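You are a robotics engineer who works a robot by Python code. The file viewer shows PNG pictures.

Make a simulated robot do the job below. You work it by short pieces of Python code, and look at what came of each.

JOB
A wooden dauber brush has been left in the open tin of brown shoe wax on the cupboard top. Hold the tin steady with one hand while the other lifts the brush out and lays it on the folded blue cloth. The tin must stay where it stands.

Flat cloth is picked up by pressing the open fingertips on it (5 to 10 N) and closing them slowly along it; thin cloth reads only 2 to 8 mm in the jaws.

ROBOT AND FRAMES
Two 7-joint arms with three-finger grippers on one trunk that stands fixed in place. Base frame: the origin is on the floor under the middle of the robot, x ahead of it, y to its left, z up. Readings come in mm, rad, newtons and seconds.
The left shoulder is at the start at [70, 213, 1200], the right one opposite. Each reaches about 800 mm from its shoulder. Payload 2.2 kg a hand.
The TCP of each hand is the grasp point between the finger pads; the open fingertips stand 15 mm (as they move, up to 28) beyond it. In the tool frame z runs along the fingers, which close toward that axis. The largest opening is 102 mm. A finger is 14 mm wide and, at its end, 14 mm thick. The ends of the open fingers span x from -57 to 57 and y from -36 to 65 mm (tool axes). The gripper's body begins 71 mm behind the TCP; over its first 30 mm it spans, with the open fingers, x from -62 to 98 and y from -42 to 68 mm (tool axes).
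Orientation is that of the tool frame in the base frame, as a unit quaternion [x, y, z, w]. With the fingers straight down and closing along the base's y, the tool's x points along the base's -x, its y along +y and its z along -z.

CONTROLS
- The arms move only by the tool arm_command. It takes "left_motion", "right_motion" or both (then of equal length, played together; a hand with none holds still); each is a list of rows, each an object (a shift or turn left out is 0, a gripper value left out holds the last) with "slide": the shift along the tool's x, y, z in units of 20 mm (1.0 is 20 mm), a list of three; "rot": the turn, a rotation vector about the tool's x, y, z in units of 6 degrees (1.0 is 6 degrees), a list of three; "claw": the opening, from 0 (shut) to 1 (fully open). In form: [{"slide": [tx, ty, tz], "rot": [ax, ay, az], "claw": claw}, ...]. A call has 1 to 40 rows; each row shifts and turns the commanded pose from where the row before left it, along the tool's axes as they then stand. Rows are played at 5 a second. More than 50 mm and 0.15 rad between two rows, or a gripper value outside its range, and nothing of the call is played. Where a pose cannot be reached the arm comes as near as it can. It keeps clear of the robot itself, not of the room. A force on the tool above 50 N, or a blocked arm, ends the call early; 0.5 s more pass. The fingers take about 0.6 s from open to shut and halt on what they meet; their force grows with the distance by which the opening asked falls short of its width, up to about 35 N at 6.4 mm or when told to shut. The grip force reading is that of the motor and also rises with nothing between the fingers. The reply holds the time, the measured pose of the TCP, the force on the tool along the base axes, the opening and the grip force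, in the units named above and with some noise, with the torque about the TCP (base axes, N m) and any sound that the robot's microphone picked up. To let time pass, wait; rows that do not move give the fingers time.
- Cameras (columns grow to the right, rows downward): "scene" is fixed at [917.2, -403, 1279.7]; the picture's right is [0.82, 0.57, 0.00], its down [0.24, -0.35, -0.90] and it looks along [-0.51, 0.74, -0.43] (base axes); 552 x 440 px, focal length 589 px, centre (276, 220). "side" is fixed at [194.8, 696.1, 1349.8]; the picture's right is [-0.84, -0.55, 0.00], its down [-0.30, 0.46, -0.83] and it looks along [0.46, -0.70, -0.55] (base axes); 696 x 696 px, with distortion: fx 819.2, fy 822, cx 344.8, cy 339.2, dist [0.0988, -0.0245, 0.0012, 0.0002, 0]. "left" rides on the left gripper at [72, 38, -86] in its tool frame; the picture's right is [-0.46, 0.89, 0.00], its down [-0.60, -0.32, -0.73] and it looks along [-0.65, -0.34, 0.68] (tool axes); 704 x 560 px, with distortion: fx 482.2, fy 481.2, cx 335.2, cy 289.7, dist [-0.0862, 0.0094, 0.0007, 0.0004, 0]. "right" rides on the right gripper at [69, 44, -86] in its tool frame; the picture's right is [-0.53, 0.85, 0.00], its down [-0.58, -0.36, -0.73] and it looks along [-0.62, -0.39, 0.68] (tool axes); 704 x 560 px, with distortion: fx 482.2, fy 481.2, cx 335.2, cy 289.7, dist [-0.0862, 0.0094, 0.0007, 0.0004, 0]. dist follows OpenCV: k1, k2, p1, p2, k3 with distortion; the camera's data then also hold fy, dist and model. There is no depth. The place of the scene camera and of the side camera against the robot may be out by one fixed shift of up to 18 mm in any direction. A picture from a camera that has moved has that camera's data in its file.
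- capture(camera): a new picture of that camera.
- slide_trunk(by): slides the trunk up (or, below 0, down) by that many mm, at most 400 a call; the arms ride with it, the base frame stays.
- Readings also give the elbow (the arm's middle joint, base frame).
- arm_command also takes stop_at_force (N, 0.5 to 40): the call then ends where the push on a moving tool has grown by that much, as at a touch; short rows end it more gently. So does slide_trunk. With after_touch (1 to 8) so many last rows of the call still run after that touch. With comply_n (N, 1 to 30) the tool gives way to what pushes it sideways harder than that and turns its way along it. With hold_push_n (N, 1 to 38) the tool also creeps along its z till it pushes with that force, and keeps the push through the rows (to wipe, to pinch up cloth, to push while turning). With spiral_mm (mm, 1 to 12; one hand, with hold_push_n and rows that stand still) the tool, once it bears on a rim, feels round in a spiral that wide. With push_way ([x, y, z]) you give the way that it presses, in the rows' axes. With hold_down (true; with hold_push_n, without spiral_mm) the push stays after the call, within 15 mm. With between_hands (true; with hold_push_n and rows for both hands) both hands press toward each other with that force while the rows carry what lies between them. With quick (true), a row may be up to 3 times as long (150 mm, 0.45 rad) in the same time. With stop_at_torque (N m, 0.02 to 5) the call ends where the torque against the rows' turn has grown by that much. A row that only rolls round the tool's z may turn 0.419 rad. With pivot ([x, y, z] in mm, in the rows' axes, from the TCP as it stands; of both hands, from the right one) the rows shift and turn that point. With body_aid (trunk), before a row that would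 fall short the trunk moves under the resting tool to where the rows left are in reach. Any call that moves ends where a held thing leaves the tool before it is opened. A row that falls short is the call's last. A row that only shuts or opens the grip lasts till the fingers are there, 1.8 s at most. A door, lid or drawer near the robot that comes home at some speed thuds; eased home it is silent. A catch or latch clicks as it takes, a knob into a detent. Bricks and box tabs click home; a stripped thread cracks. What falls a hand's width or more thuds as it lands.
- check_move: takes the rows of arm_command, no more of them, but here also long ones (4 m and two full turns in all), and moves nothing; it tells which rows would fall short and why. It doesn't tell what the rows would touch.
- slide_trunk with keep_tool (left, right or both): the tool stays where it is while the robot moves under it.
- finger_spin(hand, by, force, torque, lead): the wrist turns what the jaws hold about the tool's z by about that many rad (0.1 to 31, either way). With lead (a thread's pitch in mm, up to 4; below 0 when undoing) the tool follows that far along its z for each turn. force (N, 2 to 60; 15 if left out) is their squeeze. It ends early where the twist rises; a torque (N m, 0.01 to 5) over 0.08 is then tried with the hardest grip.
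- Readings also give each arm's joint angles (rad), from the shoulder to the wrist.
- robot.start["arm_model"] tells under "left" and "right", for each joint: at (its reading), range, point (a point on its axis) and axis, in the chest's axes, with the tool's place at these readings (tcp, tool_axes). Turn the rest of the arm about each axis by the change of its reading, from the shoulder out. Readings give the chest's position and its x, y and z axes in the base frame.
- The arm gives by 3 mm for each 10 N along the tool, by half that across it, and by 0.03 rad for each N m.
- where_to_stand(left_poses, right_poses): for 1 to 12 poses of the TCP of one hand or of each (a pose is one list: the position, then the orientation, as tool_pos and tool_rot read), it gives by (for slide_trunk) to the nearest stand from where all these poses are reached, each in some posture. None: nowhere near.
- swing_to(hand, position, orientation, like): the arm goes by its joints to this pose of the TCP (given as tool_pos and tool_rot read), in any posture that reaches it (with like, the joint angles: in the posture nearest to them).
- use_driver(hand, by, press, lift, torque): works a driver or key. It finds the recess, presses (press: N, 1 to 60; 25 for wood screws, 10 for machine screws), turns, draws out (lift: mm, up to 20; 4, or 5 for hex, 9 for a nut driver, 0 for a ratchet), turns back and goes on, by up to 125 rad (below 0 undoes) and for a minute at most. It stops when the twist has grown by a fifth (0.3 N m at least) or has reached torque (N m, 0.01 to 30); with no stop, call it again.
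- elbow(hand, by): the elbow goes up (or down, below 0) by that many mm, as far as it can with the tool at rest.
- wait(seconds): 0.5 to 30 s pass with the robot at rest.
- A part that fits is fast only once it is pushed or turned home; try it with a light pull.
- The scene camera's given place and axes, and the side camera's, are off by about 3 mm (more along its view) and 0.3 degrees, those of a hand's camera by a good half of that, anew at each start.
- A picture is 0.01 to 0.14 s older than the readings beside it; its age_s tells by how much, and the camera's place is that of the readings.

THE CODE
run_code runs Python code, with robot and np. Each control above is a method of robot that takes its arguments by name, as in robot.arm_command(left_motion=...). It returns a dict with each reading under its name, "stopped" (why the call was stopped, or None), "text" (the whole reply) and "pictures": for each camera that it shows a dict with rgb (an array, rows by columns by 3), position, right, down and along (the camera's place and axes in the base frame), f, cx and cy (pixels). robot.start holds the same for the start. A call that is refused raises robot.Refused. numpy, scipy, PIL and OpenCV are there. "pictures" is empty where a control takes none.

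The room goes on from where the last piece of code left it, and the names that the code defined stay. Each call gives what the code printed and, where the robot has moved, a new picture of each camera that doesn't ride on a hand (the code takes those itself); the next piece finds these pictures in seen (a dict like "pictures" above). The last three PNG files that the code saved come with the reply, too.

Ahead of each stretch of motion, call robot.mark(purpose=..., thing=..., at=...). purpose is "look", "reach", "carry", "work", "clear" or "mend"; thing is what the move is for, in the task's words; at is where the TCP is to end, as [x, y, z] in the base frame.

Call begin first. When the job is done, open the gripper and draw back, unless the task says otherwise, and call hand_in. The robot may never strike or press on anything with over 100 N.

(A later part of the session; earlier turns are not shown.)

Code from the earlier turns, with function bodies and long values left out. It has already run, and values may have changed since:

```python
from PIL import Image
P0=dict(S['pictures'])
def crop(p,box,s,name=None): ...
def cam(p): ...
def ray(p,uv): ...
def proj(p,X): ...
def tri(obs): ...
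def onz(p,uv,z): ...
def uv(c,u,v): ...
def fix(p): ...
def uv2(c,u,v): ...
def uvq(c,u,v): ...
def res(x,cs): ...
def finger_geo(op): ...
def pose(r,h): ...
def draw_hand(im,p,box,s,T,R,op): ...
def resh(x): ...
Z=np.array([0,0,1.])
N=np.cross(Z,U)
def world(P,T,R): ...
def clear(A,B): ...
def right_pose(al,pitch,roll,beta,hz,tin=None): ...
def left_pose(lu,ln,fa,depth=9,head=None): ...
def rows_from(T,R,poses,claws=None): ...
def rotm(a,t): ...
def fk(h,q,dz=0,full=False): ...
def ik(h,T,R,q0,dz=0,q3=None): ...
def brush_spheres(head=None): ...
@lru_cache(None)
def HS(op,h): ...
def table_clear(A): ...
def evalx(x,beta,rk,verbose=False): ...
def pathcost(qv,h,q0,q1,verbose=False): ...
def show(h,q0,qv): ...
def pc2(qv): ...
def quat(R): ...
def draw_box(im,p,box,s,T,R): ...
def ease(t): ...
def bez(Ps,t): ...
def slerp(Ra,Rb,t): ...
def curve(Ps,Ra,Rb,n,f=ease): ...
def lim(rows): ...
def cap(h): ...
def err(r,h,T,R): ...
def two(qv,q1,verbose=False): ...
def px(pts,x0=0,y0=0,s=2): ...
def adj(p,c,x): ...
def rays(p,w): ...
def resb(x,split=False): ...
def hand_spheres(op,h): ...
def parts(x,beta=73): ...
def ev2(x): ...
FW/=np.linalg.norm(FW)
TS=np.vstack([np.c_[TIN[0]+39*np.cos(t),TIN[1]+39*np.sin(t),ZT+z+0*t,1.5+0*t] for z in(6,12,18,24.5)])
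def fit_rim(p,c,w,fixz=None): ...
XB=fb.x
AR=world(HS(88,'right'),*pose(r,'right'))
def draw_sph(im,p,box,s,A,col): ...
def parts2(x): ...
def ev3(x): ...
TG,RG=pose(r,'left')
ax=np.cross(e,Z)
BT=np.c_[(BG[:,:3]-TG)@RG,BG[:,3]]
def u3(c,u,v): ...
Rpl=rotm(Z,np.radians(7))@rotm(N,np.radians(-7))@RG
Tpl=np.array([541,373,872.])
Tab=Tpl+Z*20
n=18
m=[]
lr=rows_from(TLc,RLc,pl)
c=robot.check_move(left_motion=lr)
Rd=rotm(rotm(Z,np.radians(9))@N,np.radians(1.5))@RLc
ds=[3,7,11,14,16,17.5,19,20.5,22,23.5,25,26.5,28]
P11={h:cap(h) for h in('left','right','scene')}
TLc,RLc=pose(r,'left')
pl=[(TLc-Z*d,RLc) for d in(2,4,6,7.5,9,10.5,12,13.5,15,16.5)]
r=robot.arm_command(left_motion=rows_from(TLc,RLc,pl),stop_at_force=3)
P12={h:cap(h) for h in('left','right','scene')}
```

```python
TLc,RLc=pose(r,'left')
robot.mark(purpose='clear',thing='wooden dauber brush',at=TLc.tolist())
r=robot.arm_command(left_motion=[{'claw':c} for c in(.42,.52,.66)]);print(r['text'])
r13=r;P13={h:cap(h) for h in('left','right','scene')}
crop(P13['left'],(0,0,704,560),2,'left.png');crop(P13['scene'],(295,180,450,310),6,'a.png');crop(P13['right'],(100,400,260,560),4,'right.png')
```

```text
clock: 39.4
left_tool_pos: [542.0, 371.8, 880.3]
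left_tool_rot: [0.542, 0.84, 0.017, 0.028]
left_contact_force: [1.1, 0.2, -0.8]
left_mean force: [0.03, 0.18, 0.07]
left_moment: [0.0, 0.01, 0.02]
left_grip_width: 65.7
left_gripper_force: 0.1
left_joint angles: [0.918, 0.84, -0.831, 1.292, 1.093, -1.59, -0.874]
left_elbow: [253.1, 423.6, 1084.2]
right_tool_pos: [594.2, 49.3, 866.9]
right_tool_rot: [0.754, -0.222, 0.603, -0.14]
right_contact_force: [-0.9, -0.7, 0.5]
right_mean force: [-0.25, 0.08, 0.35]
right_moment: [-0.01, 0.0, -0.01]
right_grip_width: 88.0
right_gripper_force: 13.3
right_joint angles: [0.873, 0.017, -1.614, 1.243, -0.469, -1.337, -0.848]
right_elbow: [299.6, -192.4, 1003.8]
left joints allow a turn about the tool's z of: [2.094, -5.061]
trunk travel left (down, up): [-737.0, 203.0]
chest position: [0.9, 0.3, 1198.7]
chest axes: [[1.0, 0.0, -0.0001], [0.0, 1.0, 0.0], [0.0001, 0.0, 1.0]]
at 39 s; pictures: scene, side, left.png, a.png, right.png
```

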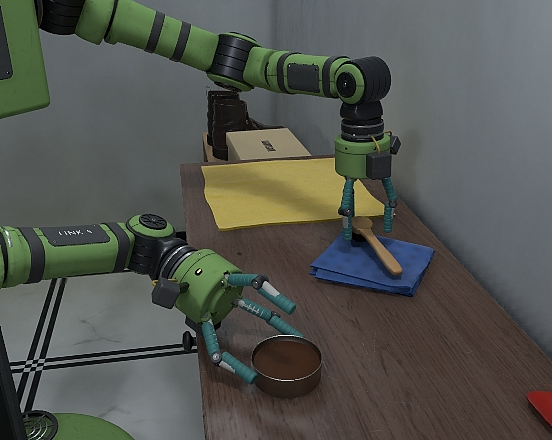

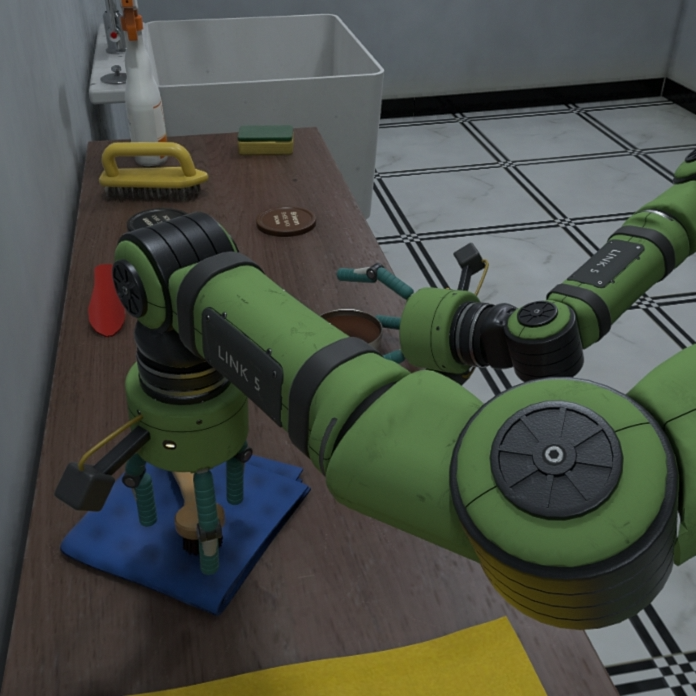

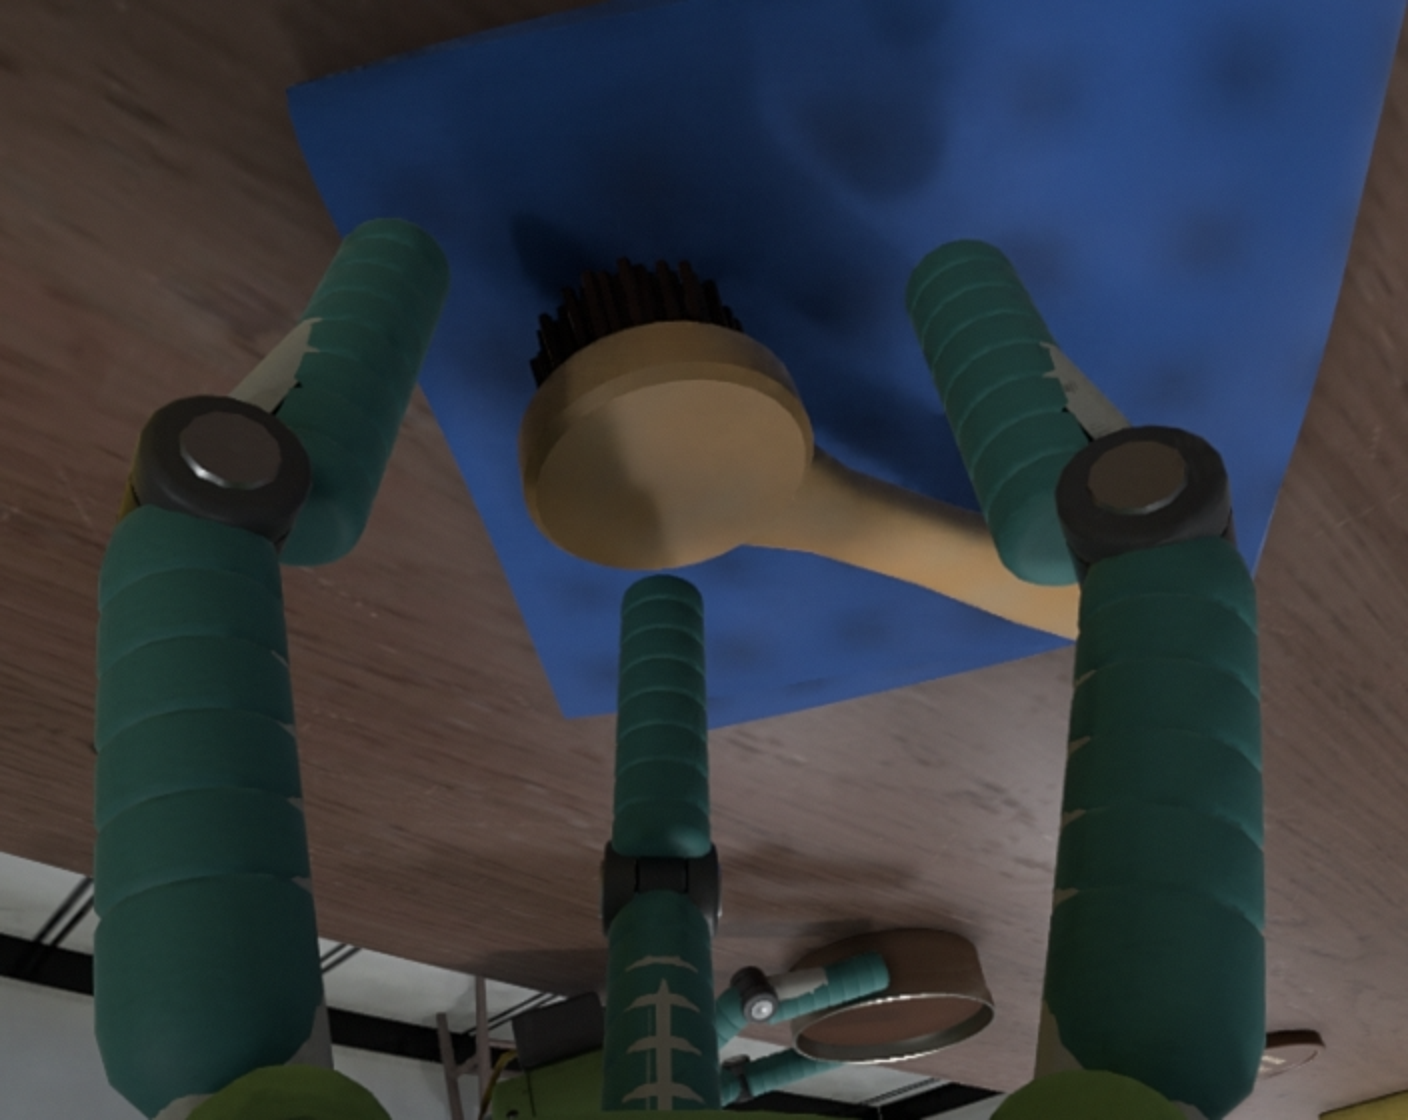

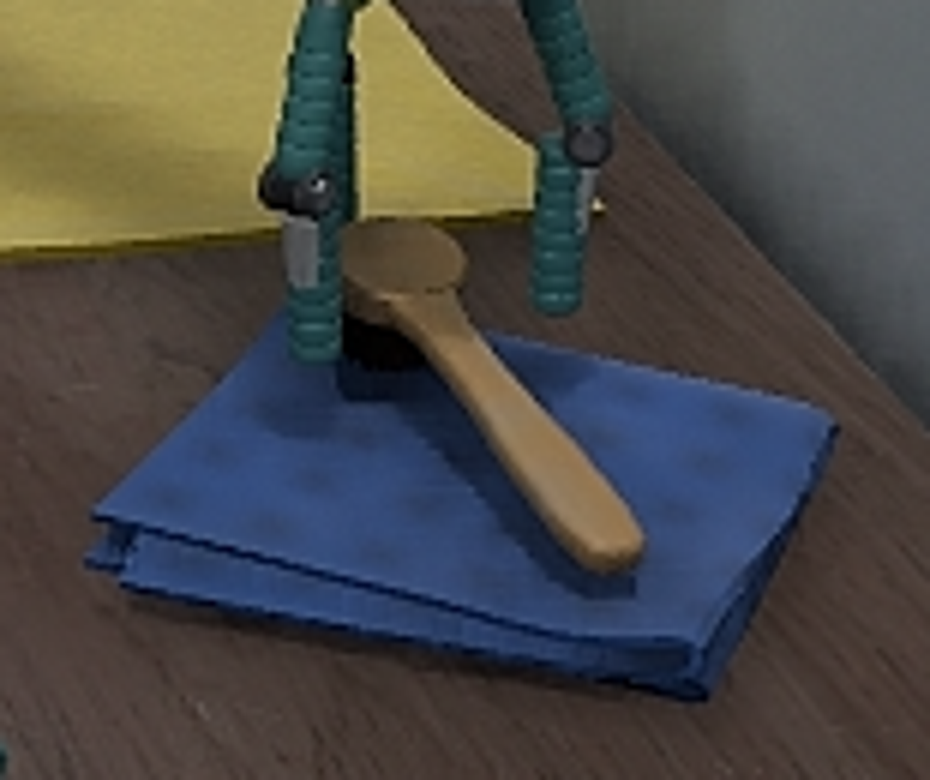

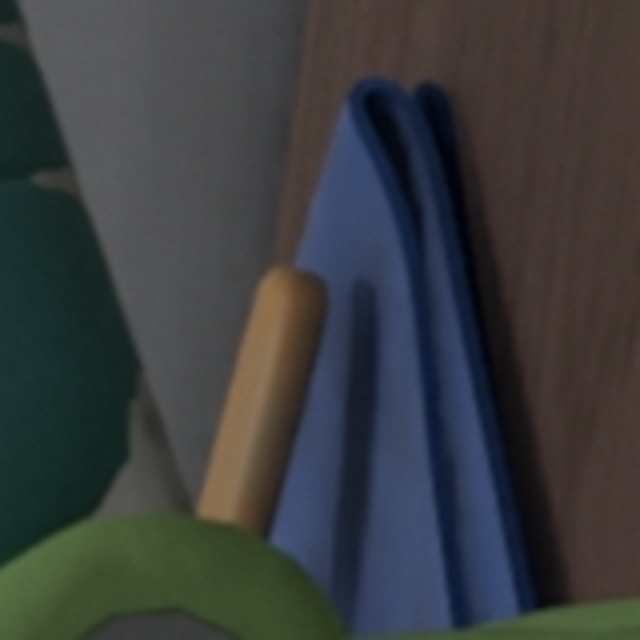

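```python
TLc,RLc=pose(r,'left');TRc,RRc=pose(r,'right')
TLe=TLc+[-25,-35,140];TRe=TRc-FW*85+Z*85
pl=curve([TLc,TLc+Z*80,TLc+Z*120,TLe],RLc,RLc,12)
pr=[(TRc,RRc)]*4+curve([TRc,TRc-FW*45+Z*22,TRe],RRc,RRc,8)
print([(round(clear(world(HS(100,'right'),*a),TS)),round(table_clear(world(HS(100,'right'),*a)))) for a in pr])
lr=rows_from(TLc,RLc,pl,np.minimum(1,np.linspace(.72,1.3,12)));rr=rows_from(TRc,RRc,pr,[.93]+[1]*11)
c=robot.check_move(left_motion=lr,right_motion=rr);print(c['text'])
if 'every row' in c['text']:
    robot.mark(purpose='clear',thing='tin of brown shoe wax',at=TRe.tolist())
    r=robot.arm_command(left_motion=lr,right_motion=rr);print(r['text'])
    PF={h:cap(h) for h in('left','scene','side')}
    crop(PF['left'],(0,0,704,560),1,'left.png')
    Image.fromarray(np.hstack([np.array(crop(p,(235,205,445,410),4)) for p in(P0['scene'],PF['scene'])])).save('a.png')
```

```text
[(4, 6), (4, 6), (4, 6), (4, 6), (5, 8), (10, 14), (20, 24), (36, 38), (56, 55), (76, 73), (91, 87), (97, 93)]
every row is in reach
clock: 42.3
left_tool_pos: [517.1, 336.9, 1019.6]
left_tool_rot: [0.542, 0.839, 0.017, 0.03]
left_contact_force: [-0.8, 0.1, 0.1]
left_moment: [0.0, 0.0, -0.01]
left_grip_width: 98.4
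left_gripper_force: 0.0
left_joint angles: [1.23, 0.955, -0.963, 1.569, 1.333, -1.831, -0.637]
left_elbow: [259.4, 445.3, 1150.6]
right_tool_pos: [508.3, 56.4, 952.5]
right_tool_rot: [0.755, -0.222, 0.602, -0.139]
right_contact_force: [-0.3, 0.2, 1.1]
right_moment: [0.0, 0.01, -0.05]
right_grip_width: 100.1
right_gripper_force: 0.2
right_joint angles: [0.887, 0.089, -1.592, 1.758, -0.45, -1.726, -1.066]
right_elbow: [304.2, -210.8, 1007.6]
left joints allow a turn about the tool's z of: [2.269, -3.665]
right joints allow a turn about the tool's z of: [3.142, -2.967]
trunk travel left (down, up): [-737.0, 203.0]
chest position: [0.8, 0.2, 1199.0]
chest axes: [[1.0, 0.0, 0.0], [0.0, 1.0, 0.0001], [0.0, -0.0001, 1.0]]
at 42 s; pictures: scene, side, left.png, a.png
```

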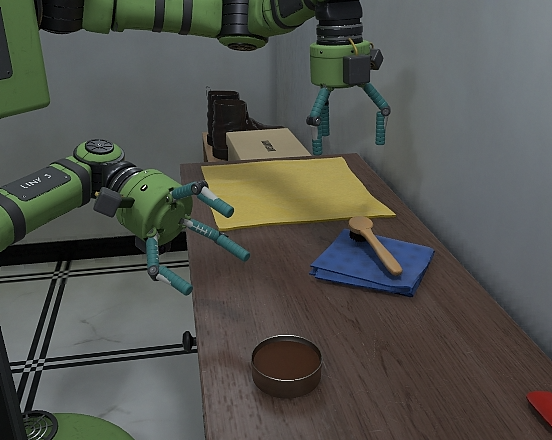

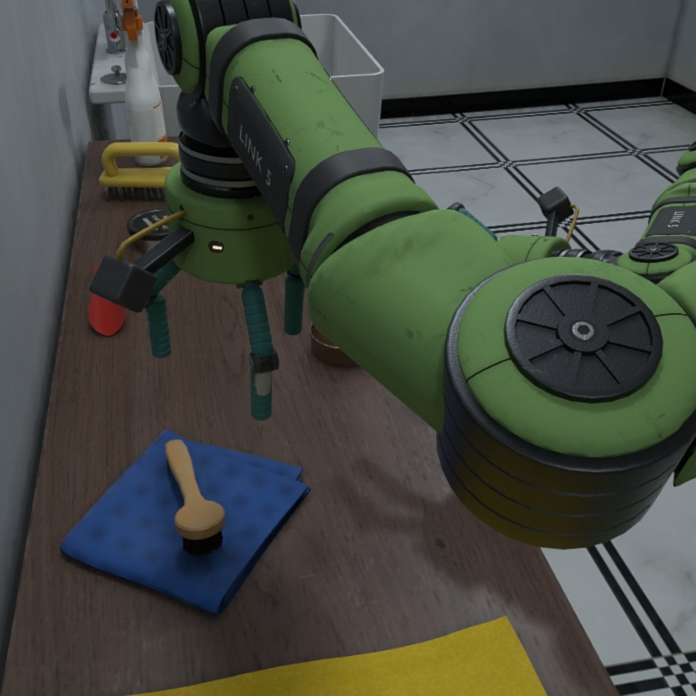

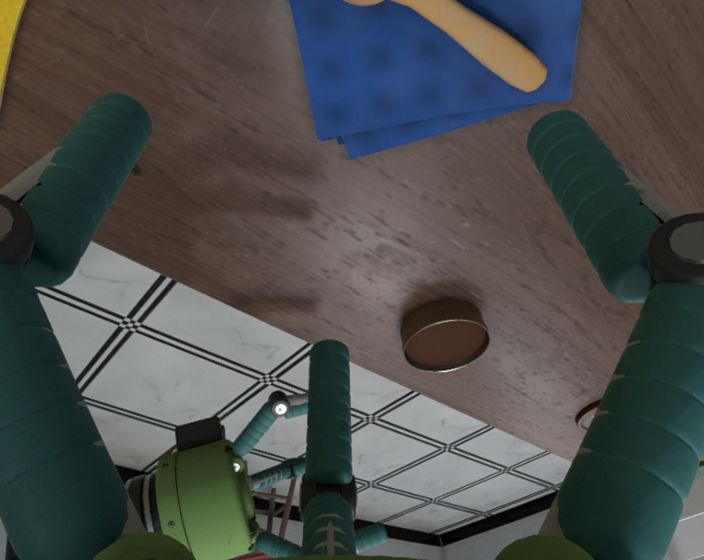

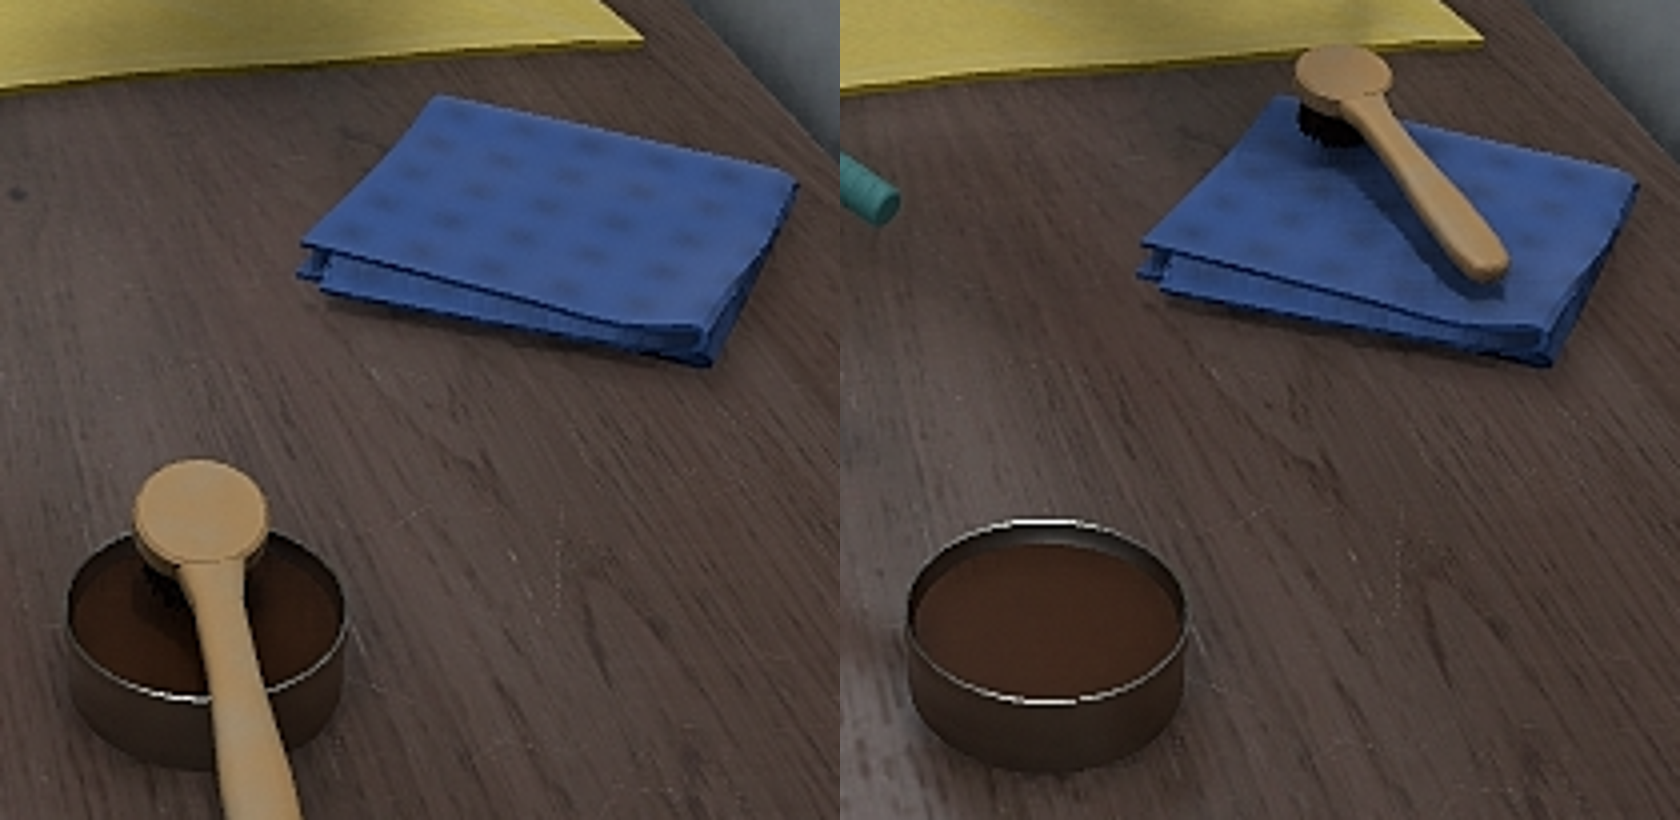

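Request:
hand_in()

```text
Handed in.
```

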